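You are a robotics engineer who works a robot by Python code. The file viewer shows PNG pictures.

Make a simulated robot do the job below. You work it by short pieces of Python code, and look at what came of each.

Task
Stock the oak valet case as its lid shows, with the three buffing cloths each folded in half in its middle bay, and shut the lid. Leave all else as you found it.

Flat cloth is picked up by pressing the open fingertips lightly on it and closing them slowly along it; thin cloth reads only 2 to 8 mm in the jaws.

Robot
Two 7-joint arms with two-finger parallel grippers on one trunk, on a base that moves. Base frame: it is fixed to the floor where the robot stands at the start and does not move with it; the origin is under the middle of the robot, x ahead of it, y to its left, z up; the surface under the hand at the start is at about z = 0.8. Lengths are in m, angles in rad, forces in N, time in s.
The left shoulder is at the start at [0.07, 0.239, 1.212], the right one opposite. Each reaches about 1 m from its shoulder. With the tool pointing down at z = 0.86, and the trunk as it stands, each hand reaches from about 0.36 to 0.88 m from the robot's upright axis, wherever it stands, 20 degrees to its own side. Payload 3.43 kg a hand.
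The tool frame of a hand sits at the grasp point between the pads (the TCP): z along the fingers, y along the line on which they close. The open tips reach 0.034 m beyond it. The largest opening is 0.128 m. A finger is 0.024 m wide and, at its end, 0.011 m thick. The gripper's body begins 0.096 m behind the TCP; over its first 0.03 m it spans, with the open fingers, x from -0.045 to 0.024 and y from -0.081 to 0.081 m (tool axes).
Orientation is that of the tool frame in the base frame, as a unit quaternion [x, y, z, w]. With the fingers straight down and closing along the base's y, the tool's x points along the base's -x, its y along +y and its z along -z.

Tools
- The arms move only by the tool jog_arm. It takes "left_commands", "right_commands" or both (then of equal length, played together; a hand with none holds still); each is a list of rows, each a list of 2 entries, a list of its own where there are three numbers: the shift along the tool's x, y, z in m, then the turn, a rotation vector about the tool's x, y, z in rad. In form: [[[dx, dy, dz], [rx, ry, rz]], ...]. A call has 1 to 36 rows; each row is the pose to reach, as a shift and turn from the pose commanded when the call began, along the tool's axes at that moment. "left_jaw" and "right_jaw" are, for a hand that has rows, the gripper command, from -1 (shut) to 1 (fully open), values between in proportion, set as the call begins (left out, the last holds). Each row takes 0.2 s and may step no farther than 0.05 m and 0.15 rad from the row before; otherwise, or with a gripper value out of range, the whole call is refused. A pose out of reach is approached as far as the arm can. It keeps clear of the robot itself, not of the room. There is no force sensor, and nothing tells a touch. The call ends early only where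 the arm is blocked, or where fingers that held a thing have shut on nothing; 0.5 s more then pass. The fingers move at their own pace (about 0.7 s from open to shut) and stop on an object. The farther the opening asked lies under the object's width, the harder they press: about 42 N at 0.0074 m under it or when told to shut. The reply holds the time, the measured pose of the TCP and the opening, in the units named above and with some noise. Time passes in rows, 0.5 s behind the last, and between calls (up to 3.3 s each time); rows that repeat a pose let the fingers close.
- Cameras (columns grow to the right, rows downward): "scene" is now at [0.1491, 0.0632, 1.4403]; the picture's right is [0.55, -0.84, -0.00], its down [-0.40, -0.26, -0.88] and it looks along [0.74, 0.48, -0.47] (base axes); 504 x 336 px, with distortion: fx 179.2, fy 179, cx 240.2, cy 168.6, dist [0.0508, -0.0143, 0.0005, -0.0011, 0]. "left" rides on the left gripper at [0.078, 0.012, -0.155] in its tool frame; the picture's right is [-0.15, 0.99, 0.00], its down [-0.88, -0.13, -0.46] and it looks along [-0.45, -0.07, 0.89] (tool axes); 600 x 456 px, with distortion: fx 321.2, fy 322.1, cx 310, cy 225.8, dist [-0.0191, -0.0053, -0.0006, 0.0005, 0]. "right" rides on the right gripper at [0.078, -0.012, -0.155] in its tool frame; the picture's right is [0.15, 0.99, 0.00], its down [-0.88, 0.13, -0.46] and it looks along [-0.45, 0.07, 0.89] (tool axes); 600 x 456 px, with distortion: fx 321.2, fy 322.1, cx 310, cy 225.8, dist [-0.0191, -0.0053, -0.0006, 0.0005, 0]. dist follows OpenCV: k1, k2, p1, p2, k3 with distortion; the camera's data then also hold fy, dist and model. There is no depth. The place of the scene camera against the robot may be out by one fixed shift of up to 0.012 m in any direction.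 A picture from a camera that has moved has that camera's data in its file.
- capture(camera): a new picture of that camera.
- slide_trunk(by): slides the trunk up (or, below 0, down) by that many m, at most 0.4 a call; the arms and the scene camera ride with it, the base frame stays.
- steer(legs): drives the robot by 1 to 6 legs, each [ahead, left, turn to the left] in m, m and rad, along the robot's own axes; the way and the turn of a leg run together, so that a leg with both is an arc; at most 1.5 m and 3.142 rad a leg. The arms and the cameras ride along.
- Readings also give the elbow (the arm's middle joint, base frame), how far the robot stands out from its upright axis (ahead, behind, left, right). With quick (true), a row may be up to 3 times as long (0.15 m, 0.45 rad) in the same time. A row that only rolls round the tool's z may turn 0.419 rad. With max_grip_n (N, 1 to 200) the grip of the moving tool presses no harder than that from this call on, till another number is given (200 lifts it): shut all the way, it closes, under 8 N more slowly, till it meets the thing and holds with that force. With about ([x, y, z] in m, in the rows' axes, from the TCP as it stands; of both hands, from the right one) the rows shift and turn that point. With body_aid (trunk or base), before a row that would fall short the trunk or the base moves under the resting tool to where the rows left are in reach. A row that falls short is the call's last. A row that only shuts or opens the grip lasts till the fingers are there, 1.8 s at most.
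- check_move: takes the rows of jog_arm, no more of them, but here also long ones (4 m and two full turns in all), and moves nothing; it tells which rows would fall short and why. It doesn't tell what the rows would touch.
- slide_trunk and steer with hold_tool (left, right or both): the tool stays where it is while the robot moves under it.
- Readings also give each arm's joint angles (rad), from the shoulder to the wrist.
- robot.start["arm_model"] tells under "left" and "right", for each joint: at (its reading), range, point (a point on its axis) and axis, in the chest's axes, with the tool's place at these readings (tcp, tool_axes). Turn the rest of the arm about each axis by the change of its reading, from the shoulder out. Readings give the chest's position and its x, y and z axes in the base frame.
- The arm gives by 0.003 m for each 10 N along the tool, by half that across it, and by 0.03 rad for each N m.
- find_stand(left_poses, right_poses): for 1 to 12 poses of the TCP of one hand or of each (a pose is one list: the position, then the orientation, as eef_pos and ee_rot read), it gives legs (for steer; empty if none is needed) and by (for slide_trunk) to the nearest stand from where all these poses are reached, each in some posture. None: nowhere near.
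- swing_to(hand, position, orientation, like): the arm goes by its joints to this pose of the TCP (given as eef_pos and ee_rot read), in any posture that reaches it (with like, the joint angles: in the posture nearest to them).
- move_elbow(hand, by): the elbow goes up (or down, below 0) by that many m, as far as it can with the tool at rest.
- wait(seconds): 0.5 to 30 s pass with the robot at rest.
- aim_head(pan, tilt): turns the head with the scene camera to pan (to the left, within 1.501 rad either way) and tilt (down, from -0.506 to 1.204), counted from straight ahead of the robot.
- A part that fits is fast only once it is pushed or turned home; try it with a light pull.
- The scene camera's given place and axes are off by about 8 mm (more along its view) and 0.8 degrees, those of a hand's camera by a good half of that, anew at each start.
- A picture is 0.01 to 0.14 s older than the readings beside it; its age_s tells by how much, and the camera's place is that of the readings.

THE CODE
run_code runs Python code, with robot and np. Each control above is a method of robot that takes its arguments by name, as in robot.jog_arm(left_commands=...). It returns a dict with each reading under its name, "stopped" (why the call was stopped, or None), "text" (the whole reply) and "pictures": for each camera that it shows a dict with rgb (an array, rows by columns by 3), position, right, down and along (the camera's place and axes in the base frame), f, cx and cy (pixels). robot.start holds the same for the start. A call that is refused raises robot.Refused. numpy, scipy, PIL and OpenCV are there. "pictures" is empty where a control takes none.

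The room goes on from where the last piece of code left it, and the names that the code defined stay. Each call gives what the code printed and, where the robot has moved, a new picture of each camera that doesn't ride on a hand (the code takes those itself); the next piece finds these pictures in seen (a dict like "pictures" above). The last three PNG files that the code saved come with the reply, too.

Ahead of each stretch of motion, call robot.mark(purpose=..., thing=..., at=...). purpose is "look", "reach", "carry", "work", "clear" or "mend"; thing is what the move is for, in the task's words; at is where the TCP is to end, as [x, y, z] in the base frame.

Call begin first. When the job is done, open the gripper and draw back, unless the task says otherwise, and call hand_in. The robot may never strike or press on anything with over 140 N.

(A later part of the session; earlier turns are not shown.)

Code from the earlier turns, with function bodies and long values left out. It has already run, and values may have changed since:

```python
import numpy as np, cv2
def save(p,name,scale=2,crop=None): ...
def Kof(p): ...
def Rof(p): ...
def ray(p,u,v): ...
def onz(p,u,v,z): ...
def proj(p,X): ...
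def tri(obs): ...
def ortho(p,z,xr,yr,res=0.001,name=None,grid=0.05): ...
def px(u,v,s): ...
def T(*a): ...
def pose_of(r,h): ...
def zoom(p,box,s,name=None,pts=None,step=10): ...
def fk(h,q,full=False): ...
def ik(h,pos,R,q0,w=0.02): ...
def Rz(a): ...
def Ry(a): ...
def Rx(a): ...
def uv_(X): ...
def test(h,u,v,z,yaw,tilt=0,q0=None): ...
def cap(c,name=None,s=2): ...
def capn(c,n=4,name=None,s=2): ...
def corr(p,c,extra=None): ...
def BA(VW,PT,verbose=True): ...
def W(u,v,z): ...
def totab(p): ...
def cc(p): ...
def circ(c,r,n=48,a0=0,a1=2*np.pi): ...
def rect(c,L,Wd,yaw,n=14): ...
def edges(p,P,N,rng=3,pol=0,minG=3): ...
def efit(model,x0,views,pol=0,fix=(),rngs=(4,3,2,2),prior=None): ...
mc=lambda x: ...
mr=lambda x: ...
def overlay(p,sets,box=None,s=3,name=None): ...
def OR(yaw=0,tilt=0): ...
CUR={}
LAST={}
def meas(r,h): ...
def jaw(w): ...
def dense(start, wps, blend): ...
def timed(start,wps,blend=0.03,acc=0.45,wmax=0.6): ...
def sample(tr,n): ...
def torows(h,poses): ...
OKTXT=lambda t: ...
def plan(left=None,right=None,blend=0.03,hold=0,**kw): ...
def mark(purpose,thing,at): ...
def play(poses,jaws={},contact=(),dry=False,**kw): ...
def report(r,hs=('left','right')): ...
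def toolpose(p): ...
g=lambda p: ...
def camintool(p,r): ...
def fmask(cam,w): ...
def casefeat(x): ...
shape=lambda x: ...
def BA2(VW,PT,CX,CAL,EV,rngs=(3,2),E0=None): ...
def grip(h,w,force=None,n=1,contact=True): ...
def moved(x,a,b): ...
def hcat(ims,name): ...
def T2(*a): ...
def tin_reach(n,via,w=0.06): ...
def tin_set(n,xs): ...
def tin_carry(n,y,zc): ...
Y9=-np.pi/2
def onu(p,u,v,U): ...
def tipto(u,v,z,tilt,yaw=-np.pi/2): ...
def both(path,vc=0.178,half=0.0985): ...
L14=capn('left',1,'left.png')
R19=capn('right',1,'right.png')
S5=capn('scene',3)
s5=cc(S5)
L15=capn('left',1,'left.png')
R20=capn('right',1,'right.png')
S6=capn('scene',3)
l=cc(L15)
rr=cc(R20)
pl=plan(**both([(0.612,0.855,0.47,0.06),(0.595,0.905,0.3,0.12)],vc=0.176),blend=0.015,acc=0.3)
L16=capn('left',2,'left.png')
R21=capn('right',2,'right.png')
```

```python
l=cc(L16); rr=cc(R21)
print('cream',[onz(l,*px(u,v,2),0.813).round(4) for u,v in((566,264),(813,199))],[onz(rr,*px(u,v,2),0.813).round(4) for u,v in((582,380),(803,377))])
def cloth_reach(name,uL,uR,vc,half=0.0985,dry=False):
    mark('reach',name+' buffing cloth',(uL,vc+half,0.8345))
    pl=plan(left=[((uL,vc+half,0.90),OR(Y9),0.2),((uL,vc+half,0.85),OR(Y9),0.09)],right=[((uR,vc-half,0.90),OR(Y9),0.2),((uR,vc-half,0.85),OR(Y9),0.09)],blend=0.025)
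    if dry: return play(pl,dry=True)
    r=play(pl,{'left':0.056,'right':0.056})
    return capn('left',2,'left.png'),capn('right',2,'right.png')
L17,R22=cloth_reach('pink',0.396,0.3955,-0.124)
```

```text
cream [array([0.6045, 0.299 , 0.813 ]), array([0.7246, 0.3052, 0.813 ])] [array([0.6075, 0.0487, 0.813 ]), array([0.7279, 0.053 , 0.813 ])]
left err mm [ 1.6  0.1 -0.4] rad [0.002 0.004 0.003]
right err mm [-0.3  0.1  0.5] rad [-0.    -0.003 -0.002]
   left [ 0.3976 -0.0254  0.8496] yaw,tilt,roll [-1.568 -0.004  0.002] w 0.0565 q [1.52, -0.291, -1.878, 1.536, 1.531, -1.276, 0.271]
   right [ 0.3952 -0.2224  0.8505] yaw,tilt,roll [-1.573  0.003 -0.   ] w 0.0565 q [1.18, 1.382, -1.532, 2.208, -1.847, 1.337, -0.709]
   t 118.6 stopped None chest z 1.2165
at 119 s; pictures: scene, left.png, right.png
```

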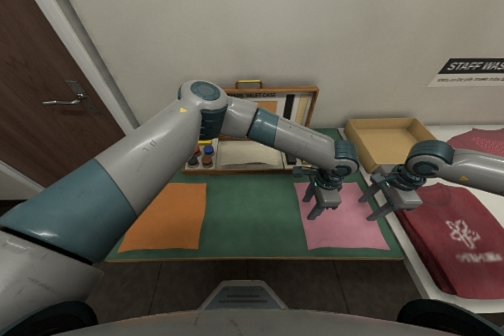

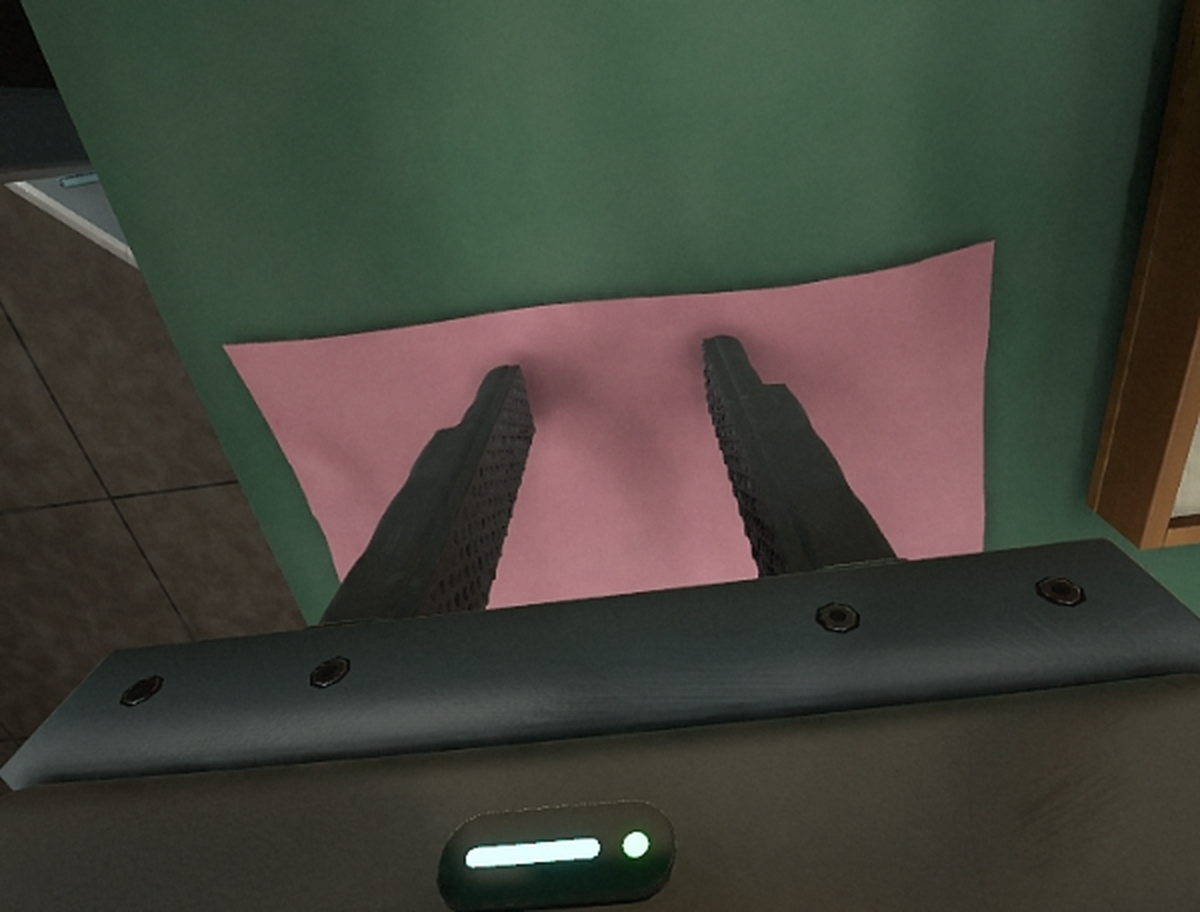

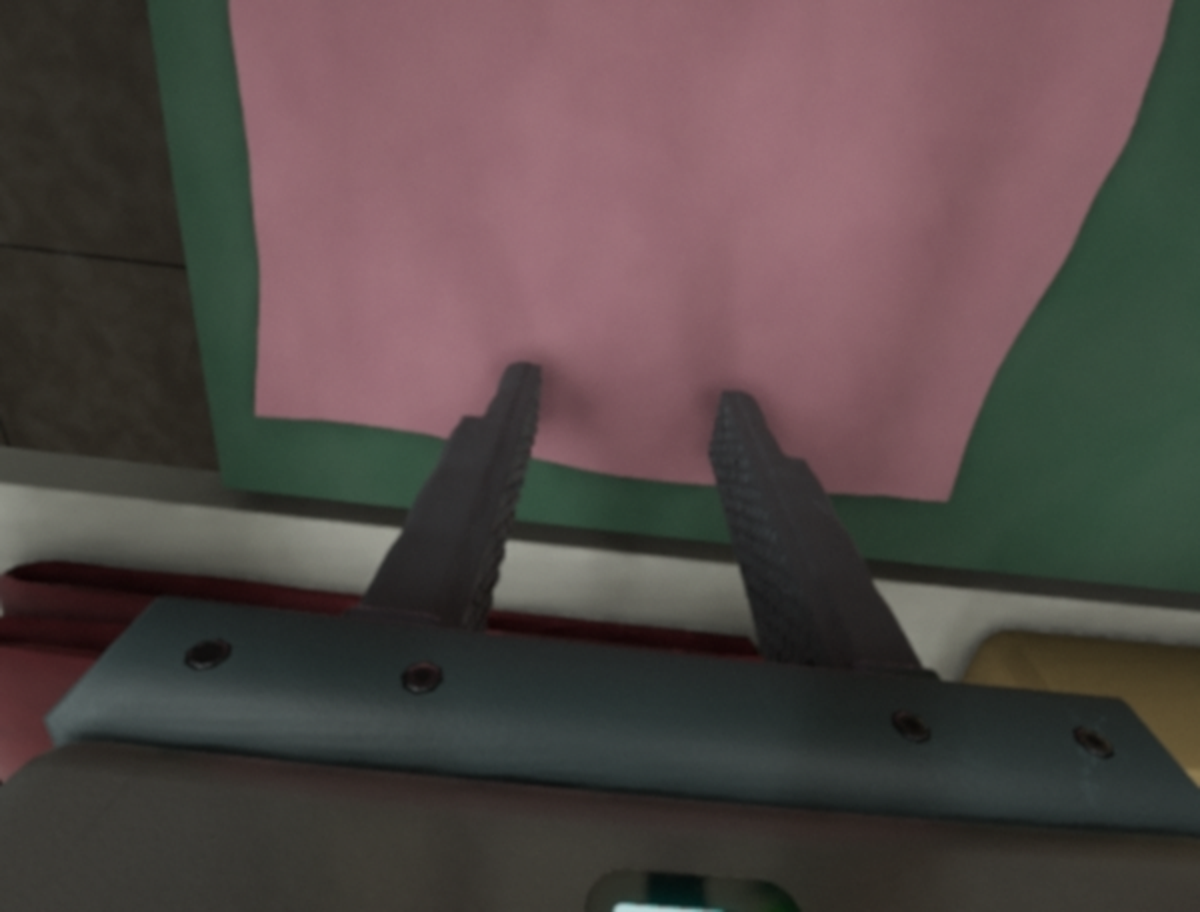

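```python
l=cc(L17); rr=cc(R22)
C={n:onz(p,*px(u,v,2),0.8035) for n,p,u,v in(('NL',l,222,345),('FL',l,994,240),('NR',rr,256,415),('FR',rr,948,502))}; print({k:v.round(4) for k,v in C.items()})
def cloth_pinch(name,uL,uR,vc,half=0.0985):
    r=play(plan(left=[((uL,vc+half,0.8343),OR(Y9),0.03)],right=[((uR,vc-half,0.8343),OR(Y9),0.03)]),contact=('left','right'))
    zs=[meas(r,h)[0][2] for h in('left','right')]
    if min(zs)<0.8350: print('light contact?',zs); return
    mark('work',name+' buffing cloth',(uL,vc+half,0.8345))
    rg=grip(['left','right'],None,7,n=7)
    return capn('left',2,'left.png'),capn('right',2,'right.png')
out=cloth_pinch('pink',(C['NL'][0]+C['FL'][0])/2+0.001,(C['NR'][0]+C['FR'][0])/2+0.001,-0.124)
```

```text
{'NL': array([0.269 , 0.0037, 0.8035]), 'FL': array([0.5179, 0.0025, 0.8035]), 'NR': array([ 0.2689, -0.2499,  0.8035]), 'FR': array([ 0.5208, -0.2508,  0.8035])}
left err mm [0.2 0.3 1.5] rad [ 0.003 -0.003  0.003]
right err mm [-0.3  0.3  1.3] rad [-0.001  0.007 -0.002]
   left [ 0.3946 -0.0252  0.8358] yaw,tilt,roll [-1.568  0.003  0.003] w 0.0564 q [1.499, -0.298, -1.899, 1.534, 1.504, -1.264, 0.284]
   right [ 0.3956 -0.2222  0.8356] yaw,tilt,roll [-1.573e+00 -7.000e-03 -1.000e-03] w 0.0565 q [1.154, 1.367, -1.543, 2.185, -1.864, 1.314, -0.71]
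   t 119.8 stopped None chest z 1.2167
   left [ 0.3942 -0.0256  0.8359] yaw,tilt,roll [-1.57e+00  1.00e-03  6.00e-03] w 0.0028 q [1.496, -0.298, -1.895, 1.527, 1.508, -1.269, 0.276]
   right [ 0.3957 -0.2225  0.8354] yaw,tilt,roll [-1.571 -0.003  0.   ] w 0.0 q [1.148, 1.368, -1.539, 2.185, -1.869, 1.314, -0.71]
   t 125.1 stopped None chest z 1.2166
at 125 s; pictures: scene, left.png, right.png
```

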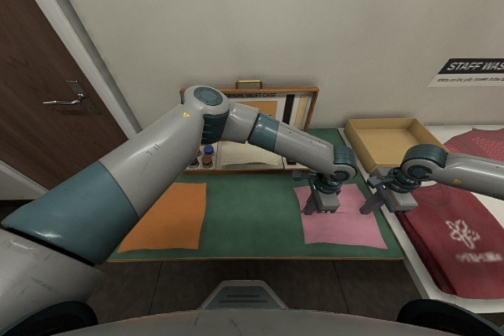

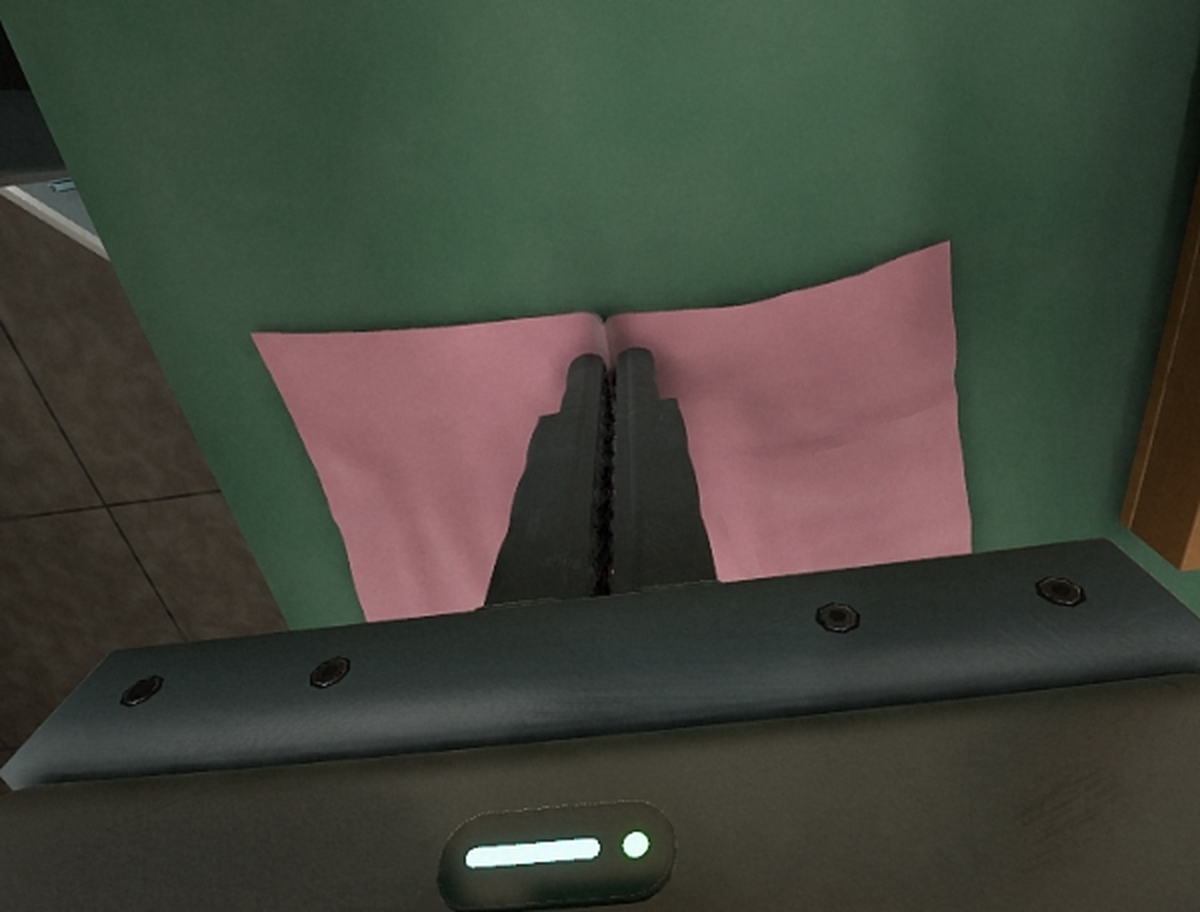

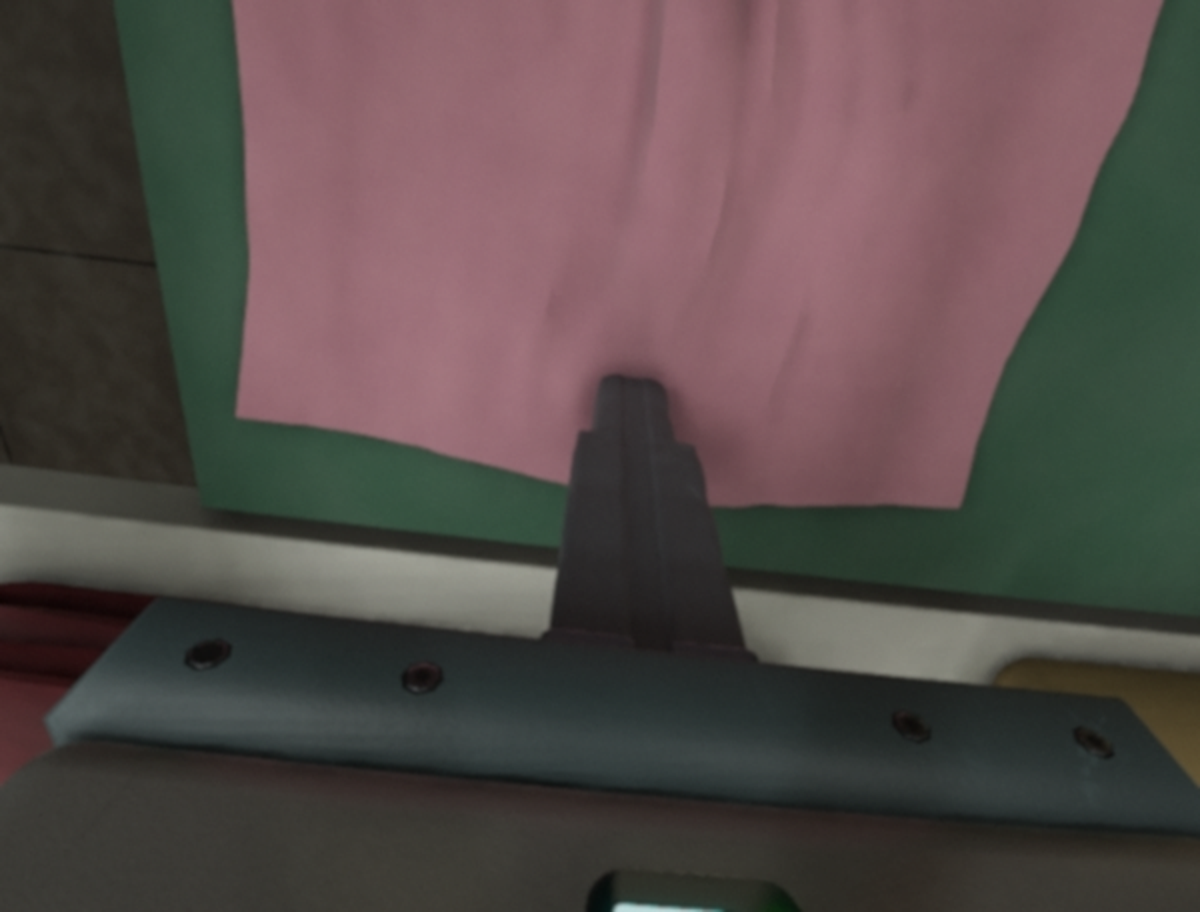

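```python
rr=cc(out[1]); a=onz(rr,*px(236,416,2),0.8035); b=onz(rr,*px(962,507,2),0.8035); print(a.round(4),b.round(4))
uR=(a[0]+b[0])/2+0.001
mark('mend','pink buffing cloth',(uR,-0.2225,0.833))
r=play(plan(right=[((uR,-0.2225,0.848),OR(Y9),0.06)]))
rg=grip('right',0.06,200)
r=play(plan(right=[((uR,-0.2225,0.8328),OR(Y9),0.03)]),contact=('right',))
rg=grip('right',None,7,n=7); report(rg)
R23=capn('right',2,'right.png')
```

```text
[ 0.2704 -0.2439  0.8035] [ 0.516  -0.2437  0.8035]
right err mm [-0.1 -0.3  0.8] rad [ 0.     0.003 -0.   ]
   right [ 0.3941 -0.2228  0.8488] yaw,tilt,roll [-1.571 -0.003  0.   ] w 0.0 q [1.166, 1.381, -1.522, 2.204, -1.843, 1.34, -0.714]
   t 126.1 stopped None chest z 1.2165
   right [ 0.3939 -0.2226  0.8488] yaw,tilt,roll [-1.573e+00 -6.000e-03  1.000e-03] w 0.0599 q [1.166, 1.381, -1.522, 2.203, -1.841, 1.339, -0.716]
   t 126.8 stopped None chest z 1.2166
right err mm [0.1 0.4 2.6] rad [ 0.002  0.004 -0.002]
   right [ 0.3943 -0.2221  0.8354] yaw,tilt,roll [-1.573 -0.004  0.002] w 0.0598 q [1.141, 1.37, -1.531, 2.189, -1.868, 1.314, -0.71]
   t 127.9 stopped None chest z 1.2167
   right [ 0.3941 -0.2218  0.8354] yaw,tilt,roll [-1.57  -0.006 -0.002] w 0.0048 q [1.138, 1.367, -1.529, 2.189, -1.869, 1.319, -0.712]
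   t 133.6 stopped None chest z 1.2166
   left [ 0.3942 -0.0256  0.8359] yaw,tilt,roll [-1.57   0.     0.003] w 0.0028 q [1.496, -0.3, -1.895, 1.525, 1.508, -1.269, 0.274]
   right [ 0.3941 -0.2218  0.8354] yaw,tilt,roll [-1.57  -0.006 -0.002] w 0.0048 q [1.138, 1.367, -1.529, 2.189, -1.869, 1.319, -0.712]
   t 133.6 stopped None chest z 1.2166
at 134 s; pictures: scene, right.png
```

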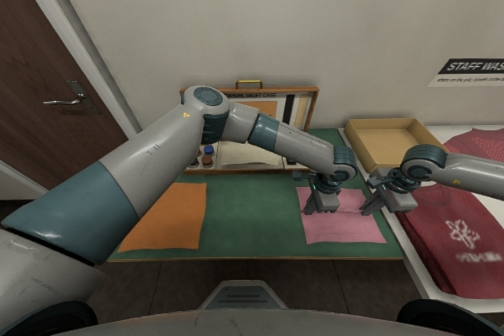

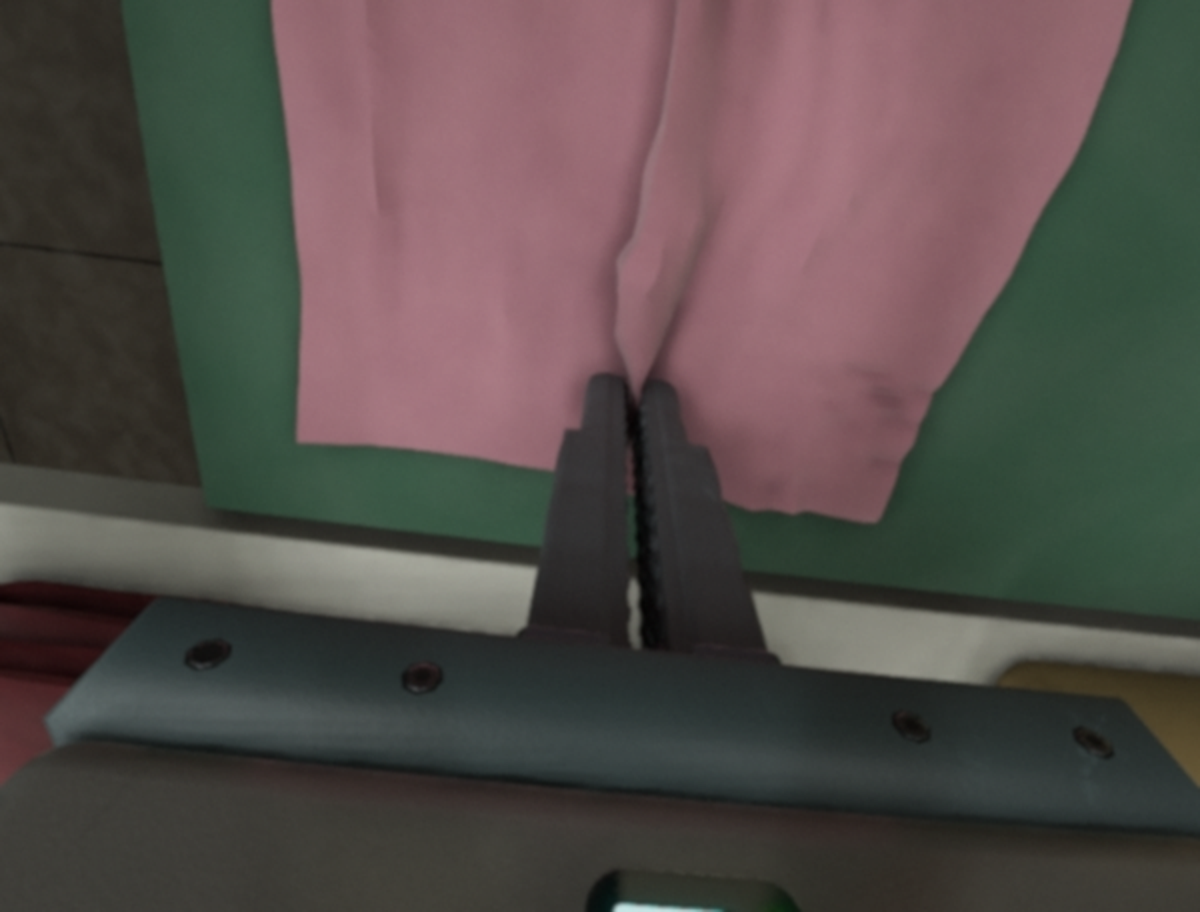

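```python
rr=cc(R23); l=cc(out[0]); print([onz(rr,*px(u,v,2),0.8035).round(4) for u,v in((297,442),(879,523))],[onz(l,*px(u,v,2),0.8035).round(4) for u,v in((250,332),(949,240))])
def cloth_lift(name,vc,half=0.0985):
    mark('work',name+' buffing cloth',(0.40,vc+half,0.995))
    a=CUR['left'][0]; b=CUR['right'][0]
    pl=plan(left=[((a[0],a[1],0.87),OR(Y9),0.05),((0.40,vc+half,0.995),OR(Y9),0.08)],right=[((b[0],b[1],0.87),OR(Y9),0.05),((0.40,vc-half,0.995),OR(Y9),0.08)],acc=0.2)
    r=play(pl,{'left':0,'right':0},max_grip_n=20)
    return capn('left',1,'left.png'),capn('right',1,'right.png'),capn('scene',3)
L18,R24,S7=cloth_lift('pink',-0.124); zoom(S7,(270,130,430,270),7,'scene.png',step=20)
```

```text
[array([ 0.2878, -0.2504,  0.8035]), array([ 0.4877, -0.253 ,  0.8035])] [array([0.2864, 0.0097, 0.8035]), array([0.4951, 0.0069, 0.8035])]
left err mm [-0.5 -0.1  0.6] rad [0.003 0.003 0.001]
right err mm [-0.   0.3 -0.2] rad [0.    0.    0.001]
   left [ 0.3995 -0.0256  0.9956] yaw,tilt,roll [-1.57  -0.003  0.003] w 0.0025 q [1.728, -0.258, -1.67, 1.59, 1.719, -1.429, 0.258]
   right [ 0.4    -0.2222  0.9948] yaw,tilt,roll [-1.57 -0.   -0.  ] w 0.0026 q [1.41, 1.412, -1.337, 2.258, -1.546, 1.644, -0.726]
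   t 136.9 stopped None chest z 1.2161
at 138 s; pictures: scene, left.png, right.png, scene.png
```

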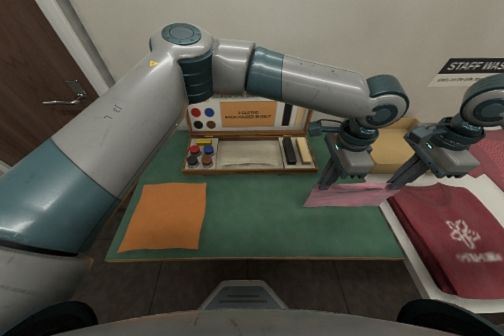

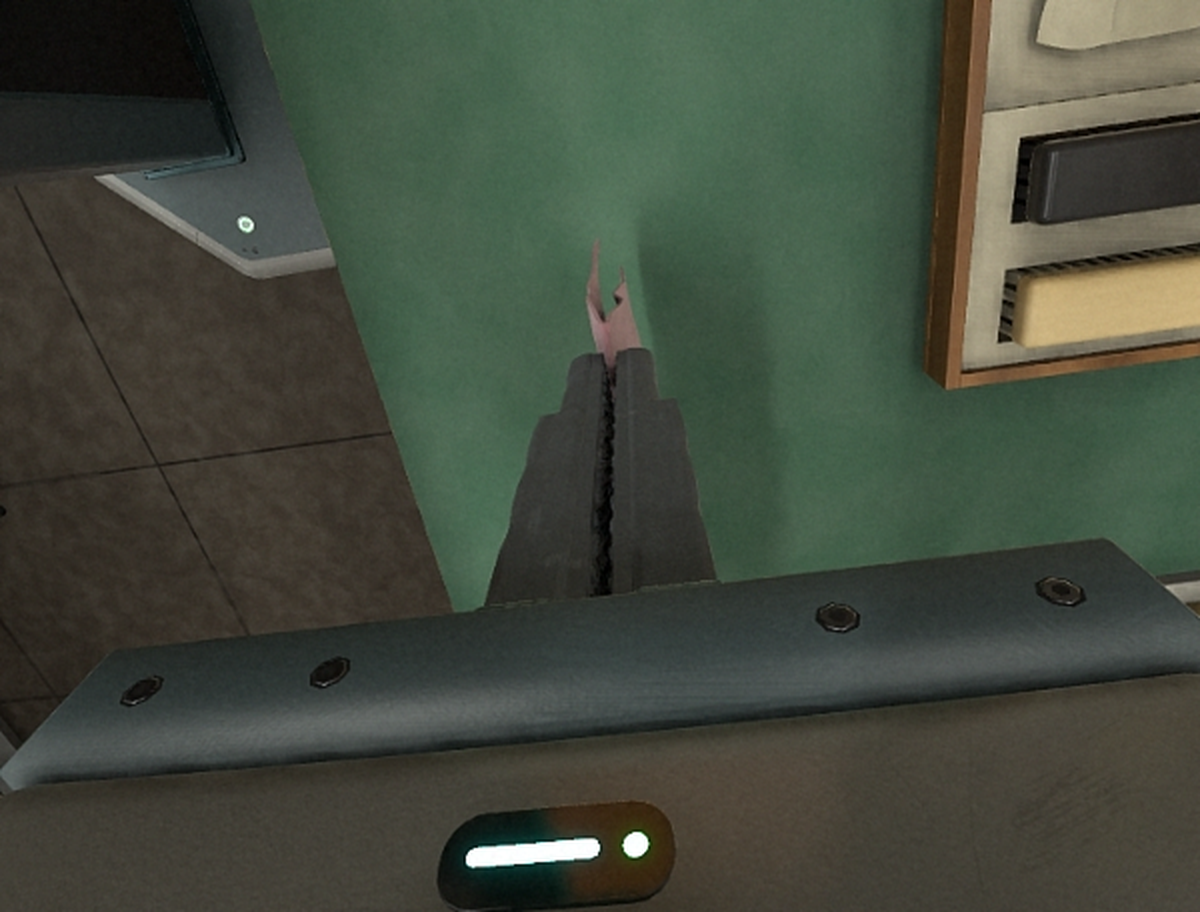

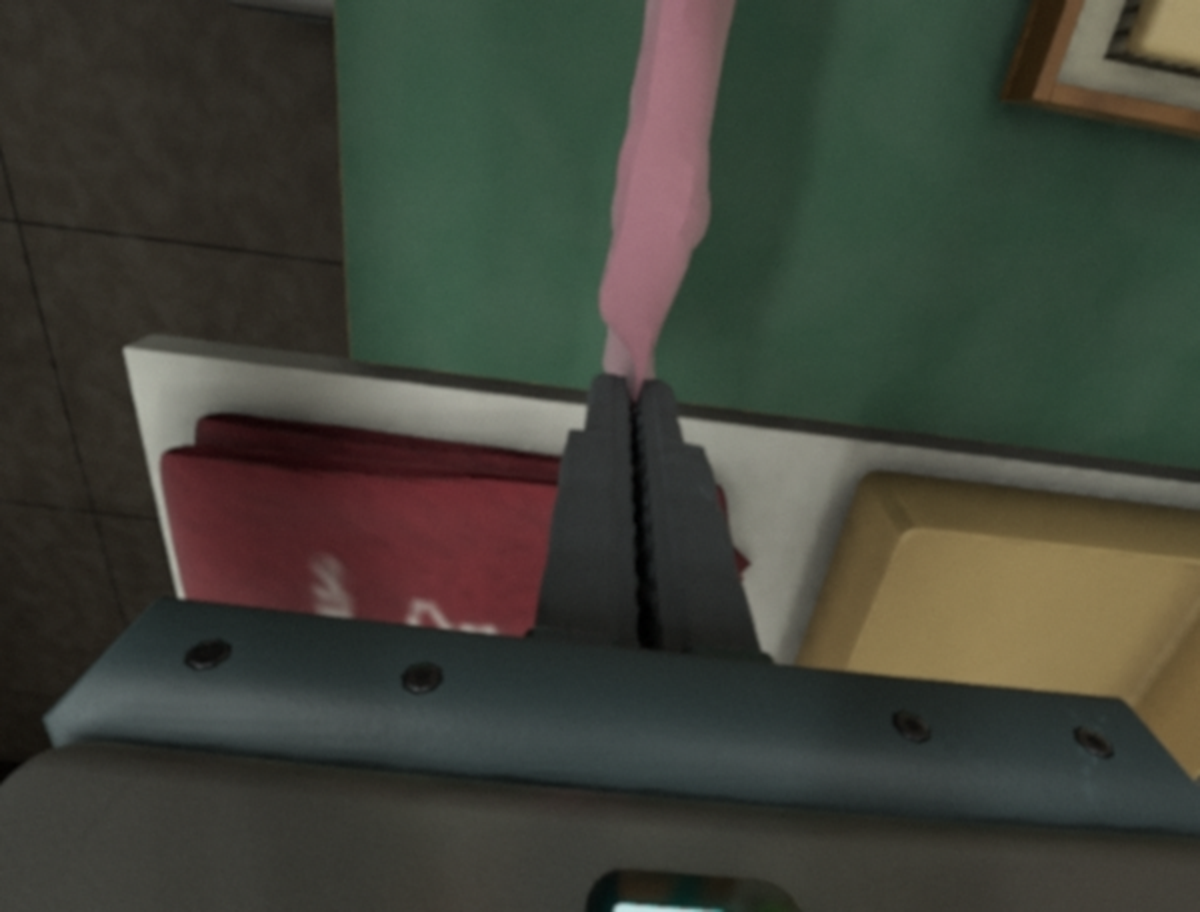

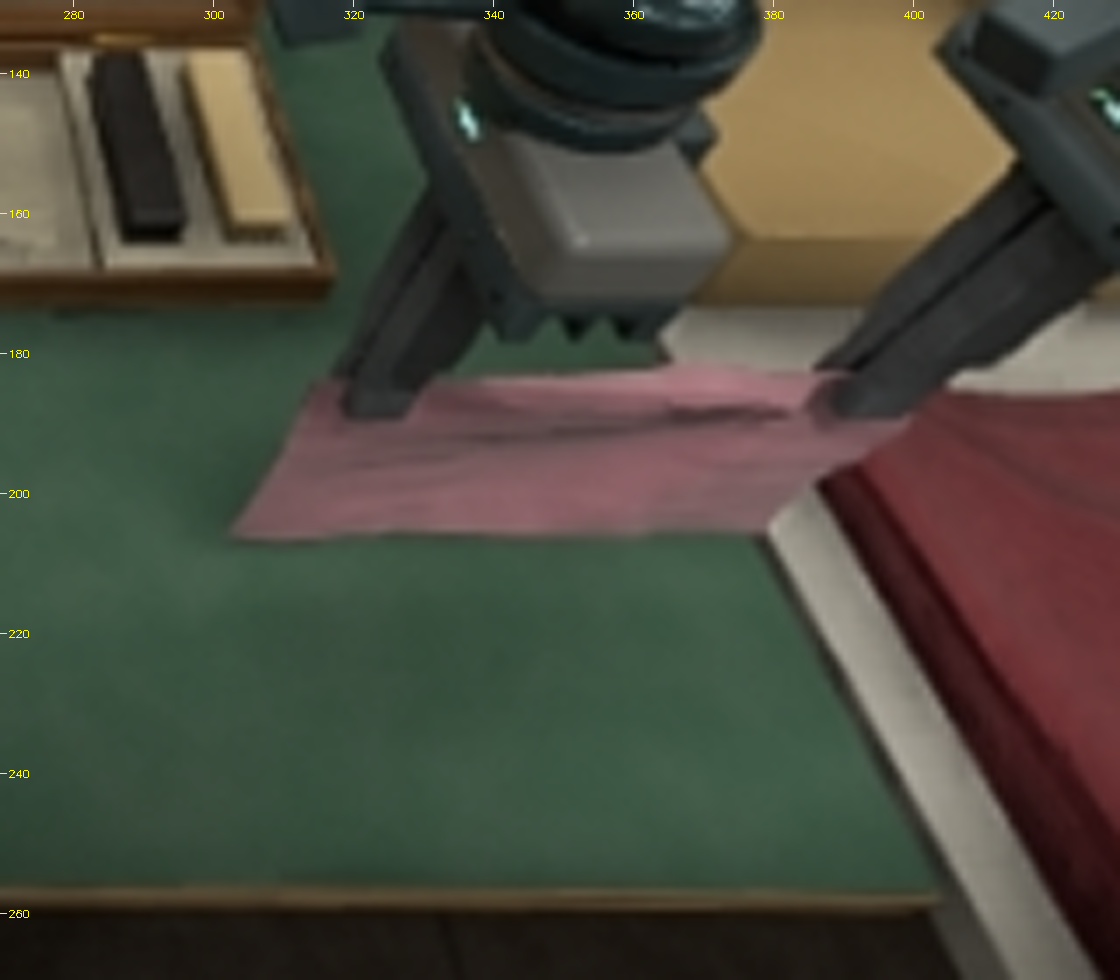

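```python
def both2(path,half=0.0985):
    return {h:[(*tipto(u,vc+sg*half,z,t),sp) for u,vc,z,t,sp in path] for h,sg in(('left',1),('right',-1))}
vc=0.177
mark('carry','pink buffing cloth',tipto(0.622,vc+0.0985,0.829,0.5)[0])
pl=plan(**both2([(0.53,0.11,0.985,0.15,0.15),(0.725,vc,0.972,0.45,0.15),(0.738,vc,0.942,0.45,0.06)]),blend=0.05,acc=0.2)
r=play(pl)
L19=capn('left',1,'left.png'); R25=capn('right',1,'right.png'); S8=capn('scene',3); zoom(S8,(170,80,330,200),7,'scene.png',step=20)
```

```text
left err mm [ 0.3 -0.2  0.2] rad [ 0.    -0.003  0.002]
right err mm [ 0.  -0.1 -1.2] rad [-0.002  0.001 -0.003]
   left [0.7235 0.2753 0.9728] yaw,tilt,roll [-1.568  0.453  0.002] w 0.0025 q [1.693, 0.353, -1.838, 1.562, 1.234, -1.201, -0.253]
   right [0.7232 0.0784 0.9714] yaw,tilt,roll [-1.574  0.449 -0.004] w 0.0026 q [1.442, 0.504, -1.452, 1.625, -2.089, 1.435, -0.44]
   t 143.4 stopped None chest z 1.217
at 144 s; pictures: scene, left.png, right.png, scene.png
```

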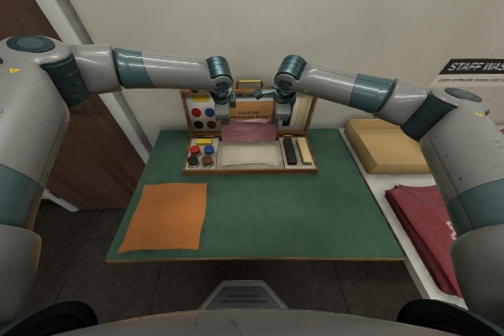

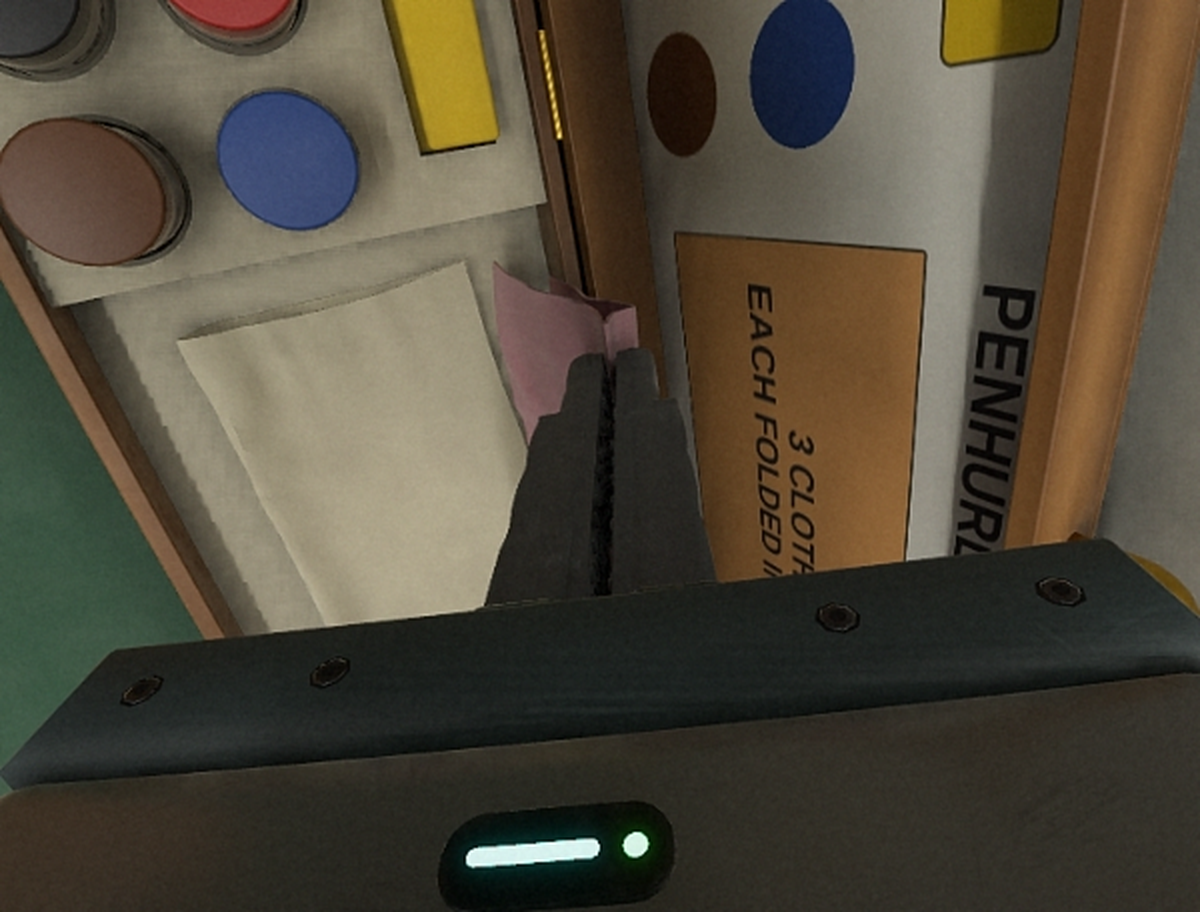

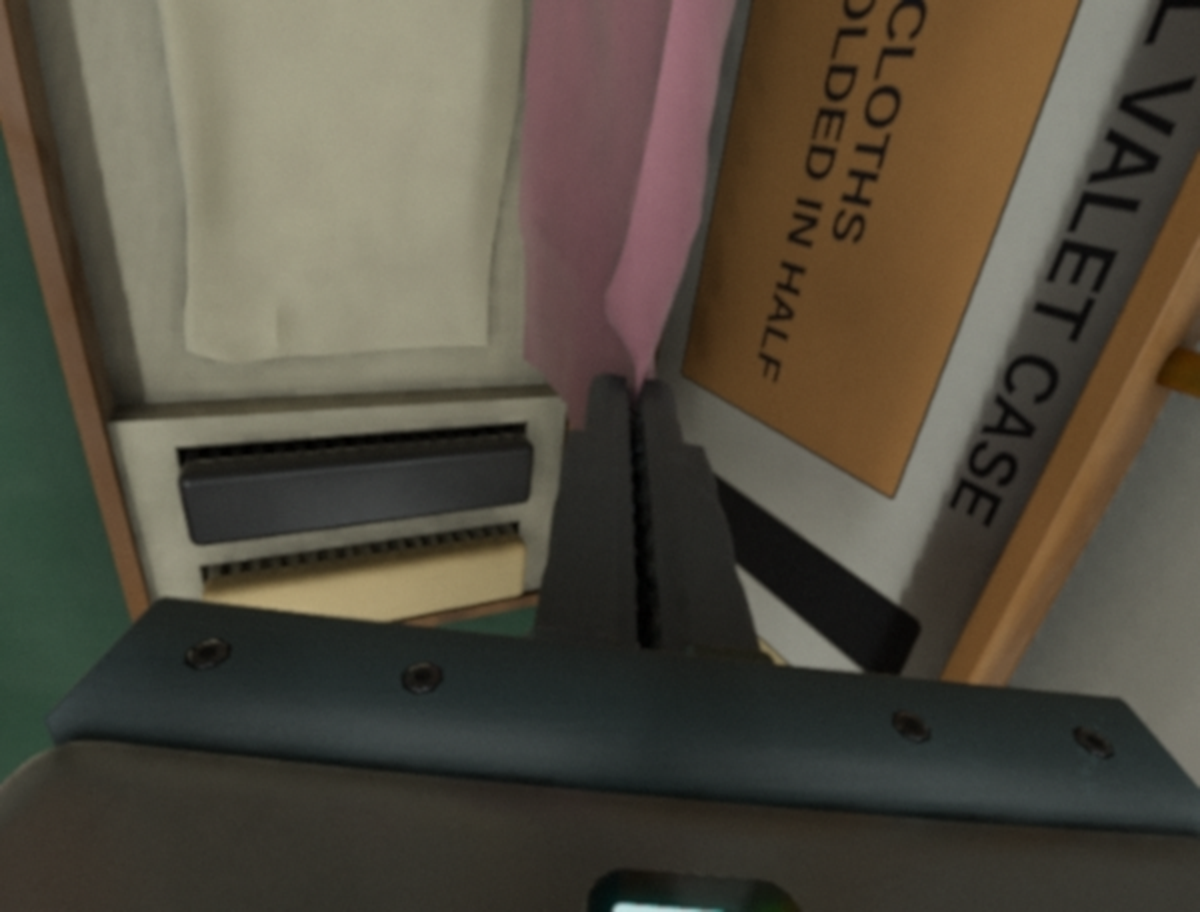

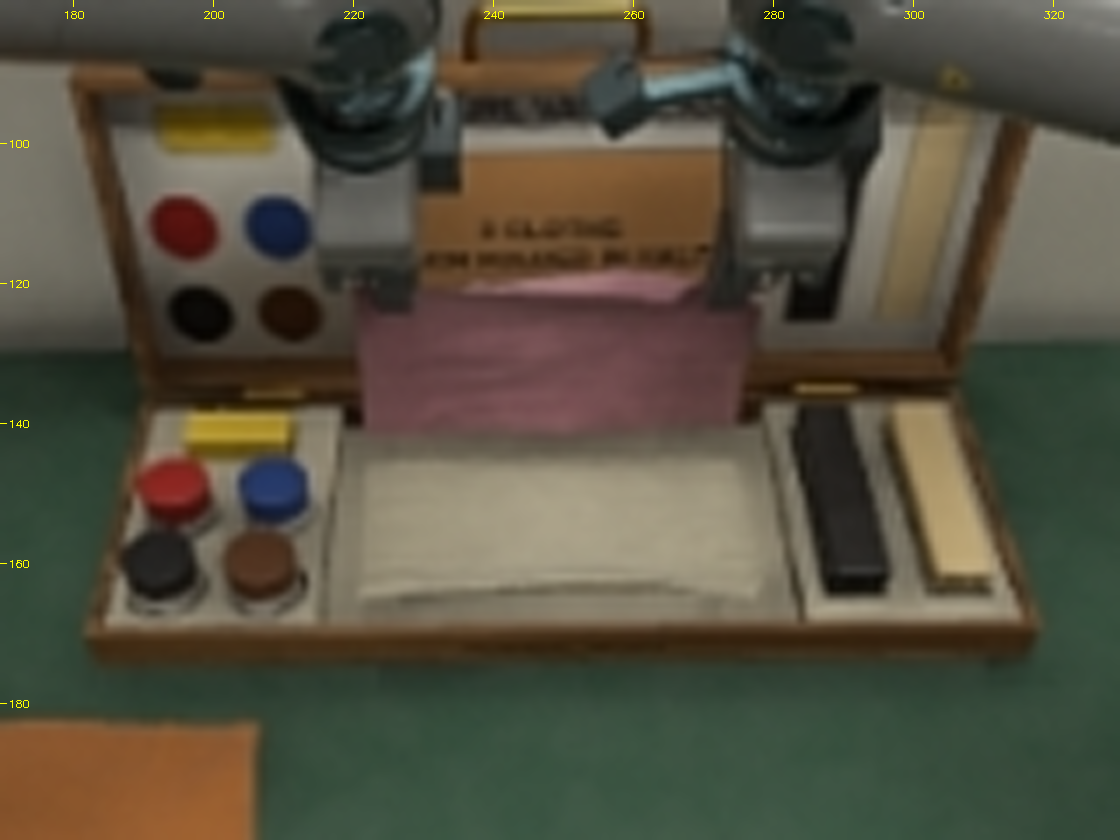

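```python
pl=plan(**both([(0.727,0.927,0.45,0.05),(0.700,0.900,0.47,0.06),(0.657,0.858,0.5,0.06),(0.621,0.830,0.5,0.05)],vc=vc),blend=0.015,acc=0.2)
r=play(pl)
L20=capn('left',1,'left.png'); R26=capn('right',1,'right.png')
```

```text
left err mm [ 0.1  0.6 -0. ] rad [-0.003  0.    -0.002]
right err mm [-0.6 -0.2  0.2] rad [-0.004  0.     0.001]
   left [0.6048 0.2761 0.8598] yaw,tilt,roll [-1.573  0.5   -0.004] w 0.0025 q [1.534, 0.407, -1.95, 1.932, 0.86, -1.253, 0.168]
   right [0.6041 0.0783 0.86  ] yaw,tilt,roll [-1.57   0.5   -0.004] w 0.0026 q [1.246, 0.606, -1.576, 1.998, -2.393, 1.442, -0.117]
   t 147.9 stopped None chest z 1.2181
at 148 s; pictures: scene, left.png, right.png
```

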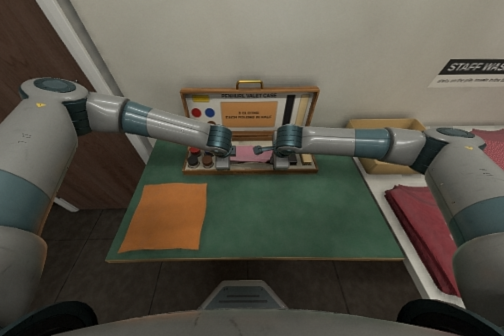

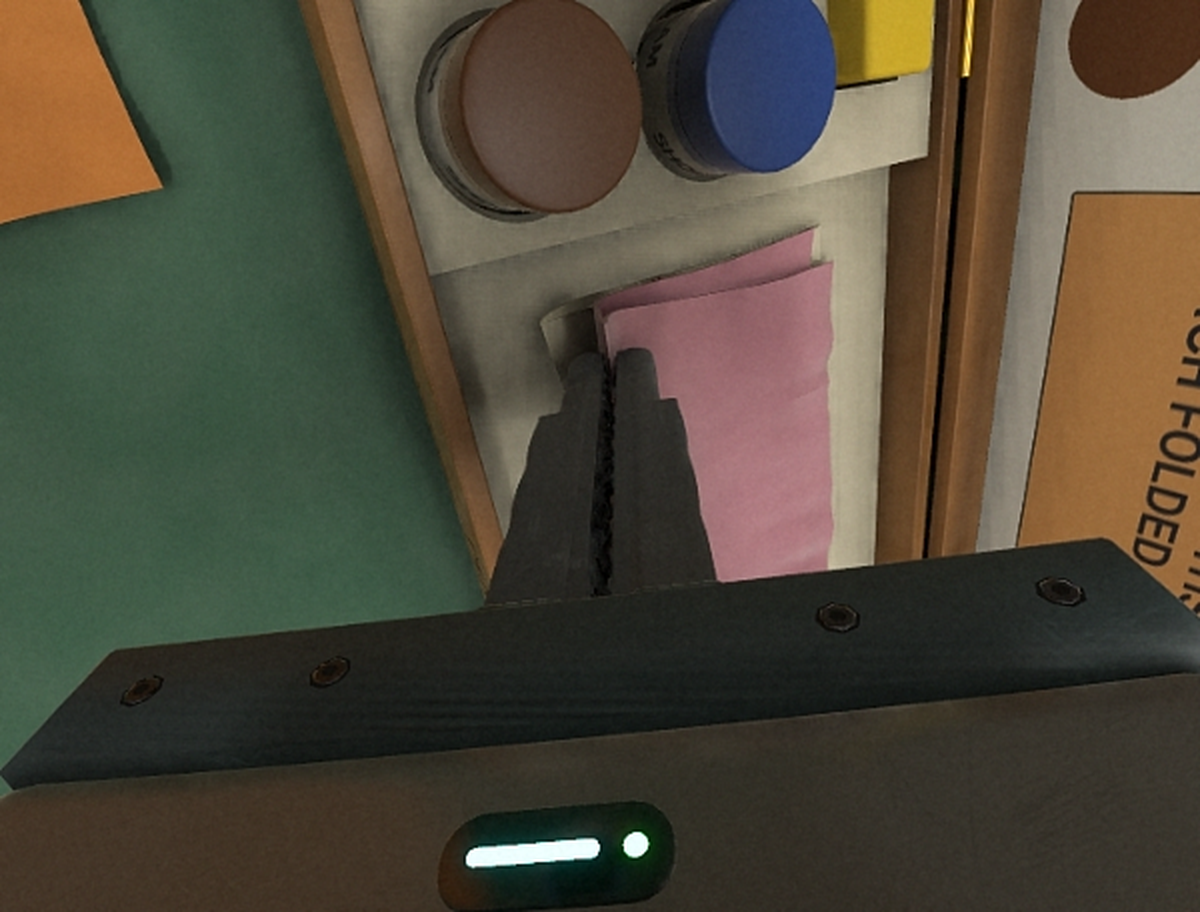

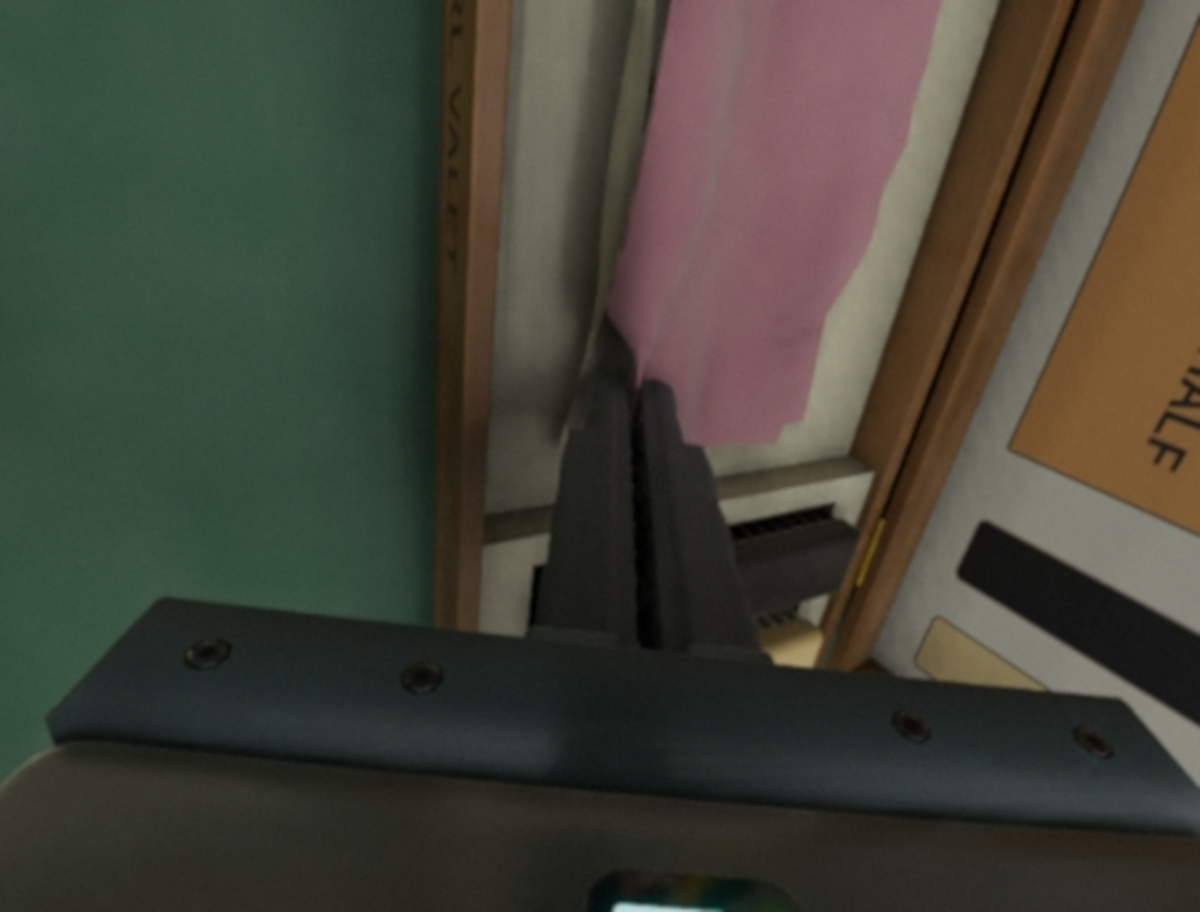

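```python
report(LAST['r'])
L20b=capn('left',2); R26b=capn('right',2)
print(toolpose(L20b)[0].round(4),toolpose(R26b)[0].round(4))
l=cc(L20b); rr=cc(R26b)
A=[onz(l,*px(813,227,2),0.8155),onz(l,*px(833,263,2),0.818)]; B=[onz(rr,*px(803,421,2),0.818),onz(rr,*px(778,442,2),0.8155)]
print(np.round(A,4),np.linalg.norm(A[0][:2]-A[1][:2]).round(4)); print(np.round(B,4),np.linalg.norm(B[0][:2]-B[1][:2]).round(4))
zoom(L20b,(240,90,460,300),5,'a.png',step=20); zoom(R26b,(260,0,500,260),4,'b.png',step=20)
```

```text
   left [0.6048 0.2761 0.8598] yaw,tilt,roll [-1.573  0.5   -0.004] w 0.0025 q [1.534, 0.407, -1.95, 1.932, 0.86, -1.253, 0.168]
   right [0.6041 0.0783 0.86  ] yaw,tilt,roll [-1.57   0.5   -0.004] w 0.0026 q [1.246, 0.606, -1.576, 1.998, -2.393, 1.442, -0.117]
   t 147.9 stopped None chest z 1.2181
[0.6051 0.2773 0.8596] [0.6045 0.0761 0.8607]
[[0.7176 0.3063 0.8155]
 [0.7251 0.2917 0.818 ]] 0.0164
[[0.7174 0.0572 0.818 ]
 [0.7089 0.0468 0.8155]] 0.0134
at 148 s; pictures: a.png, b.png
```

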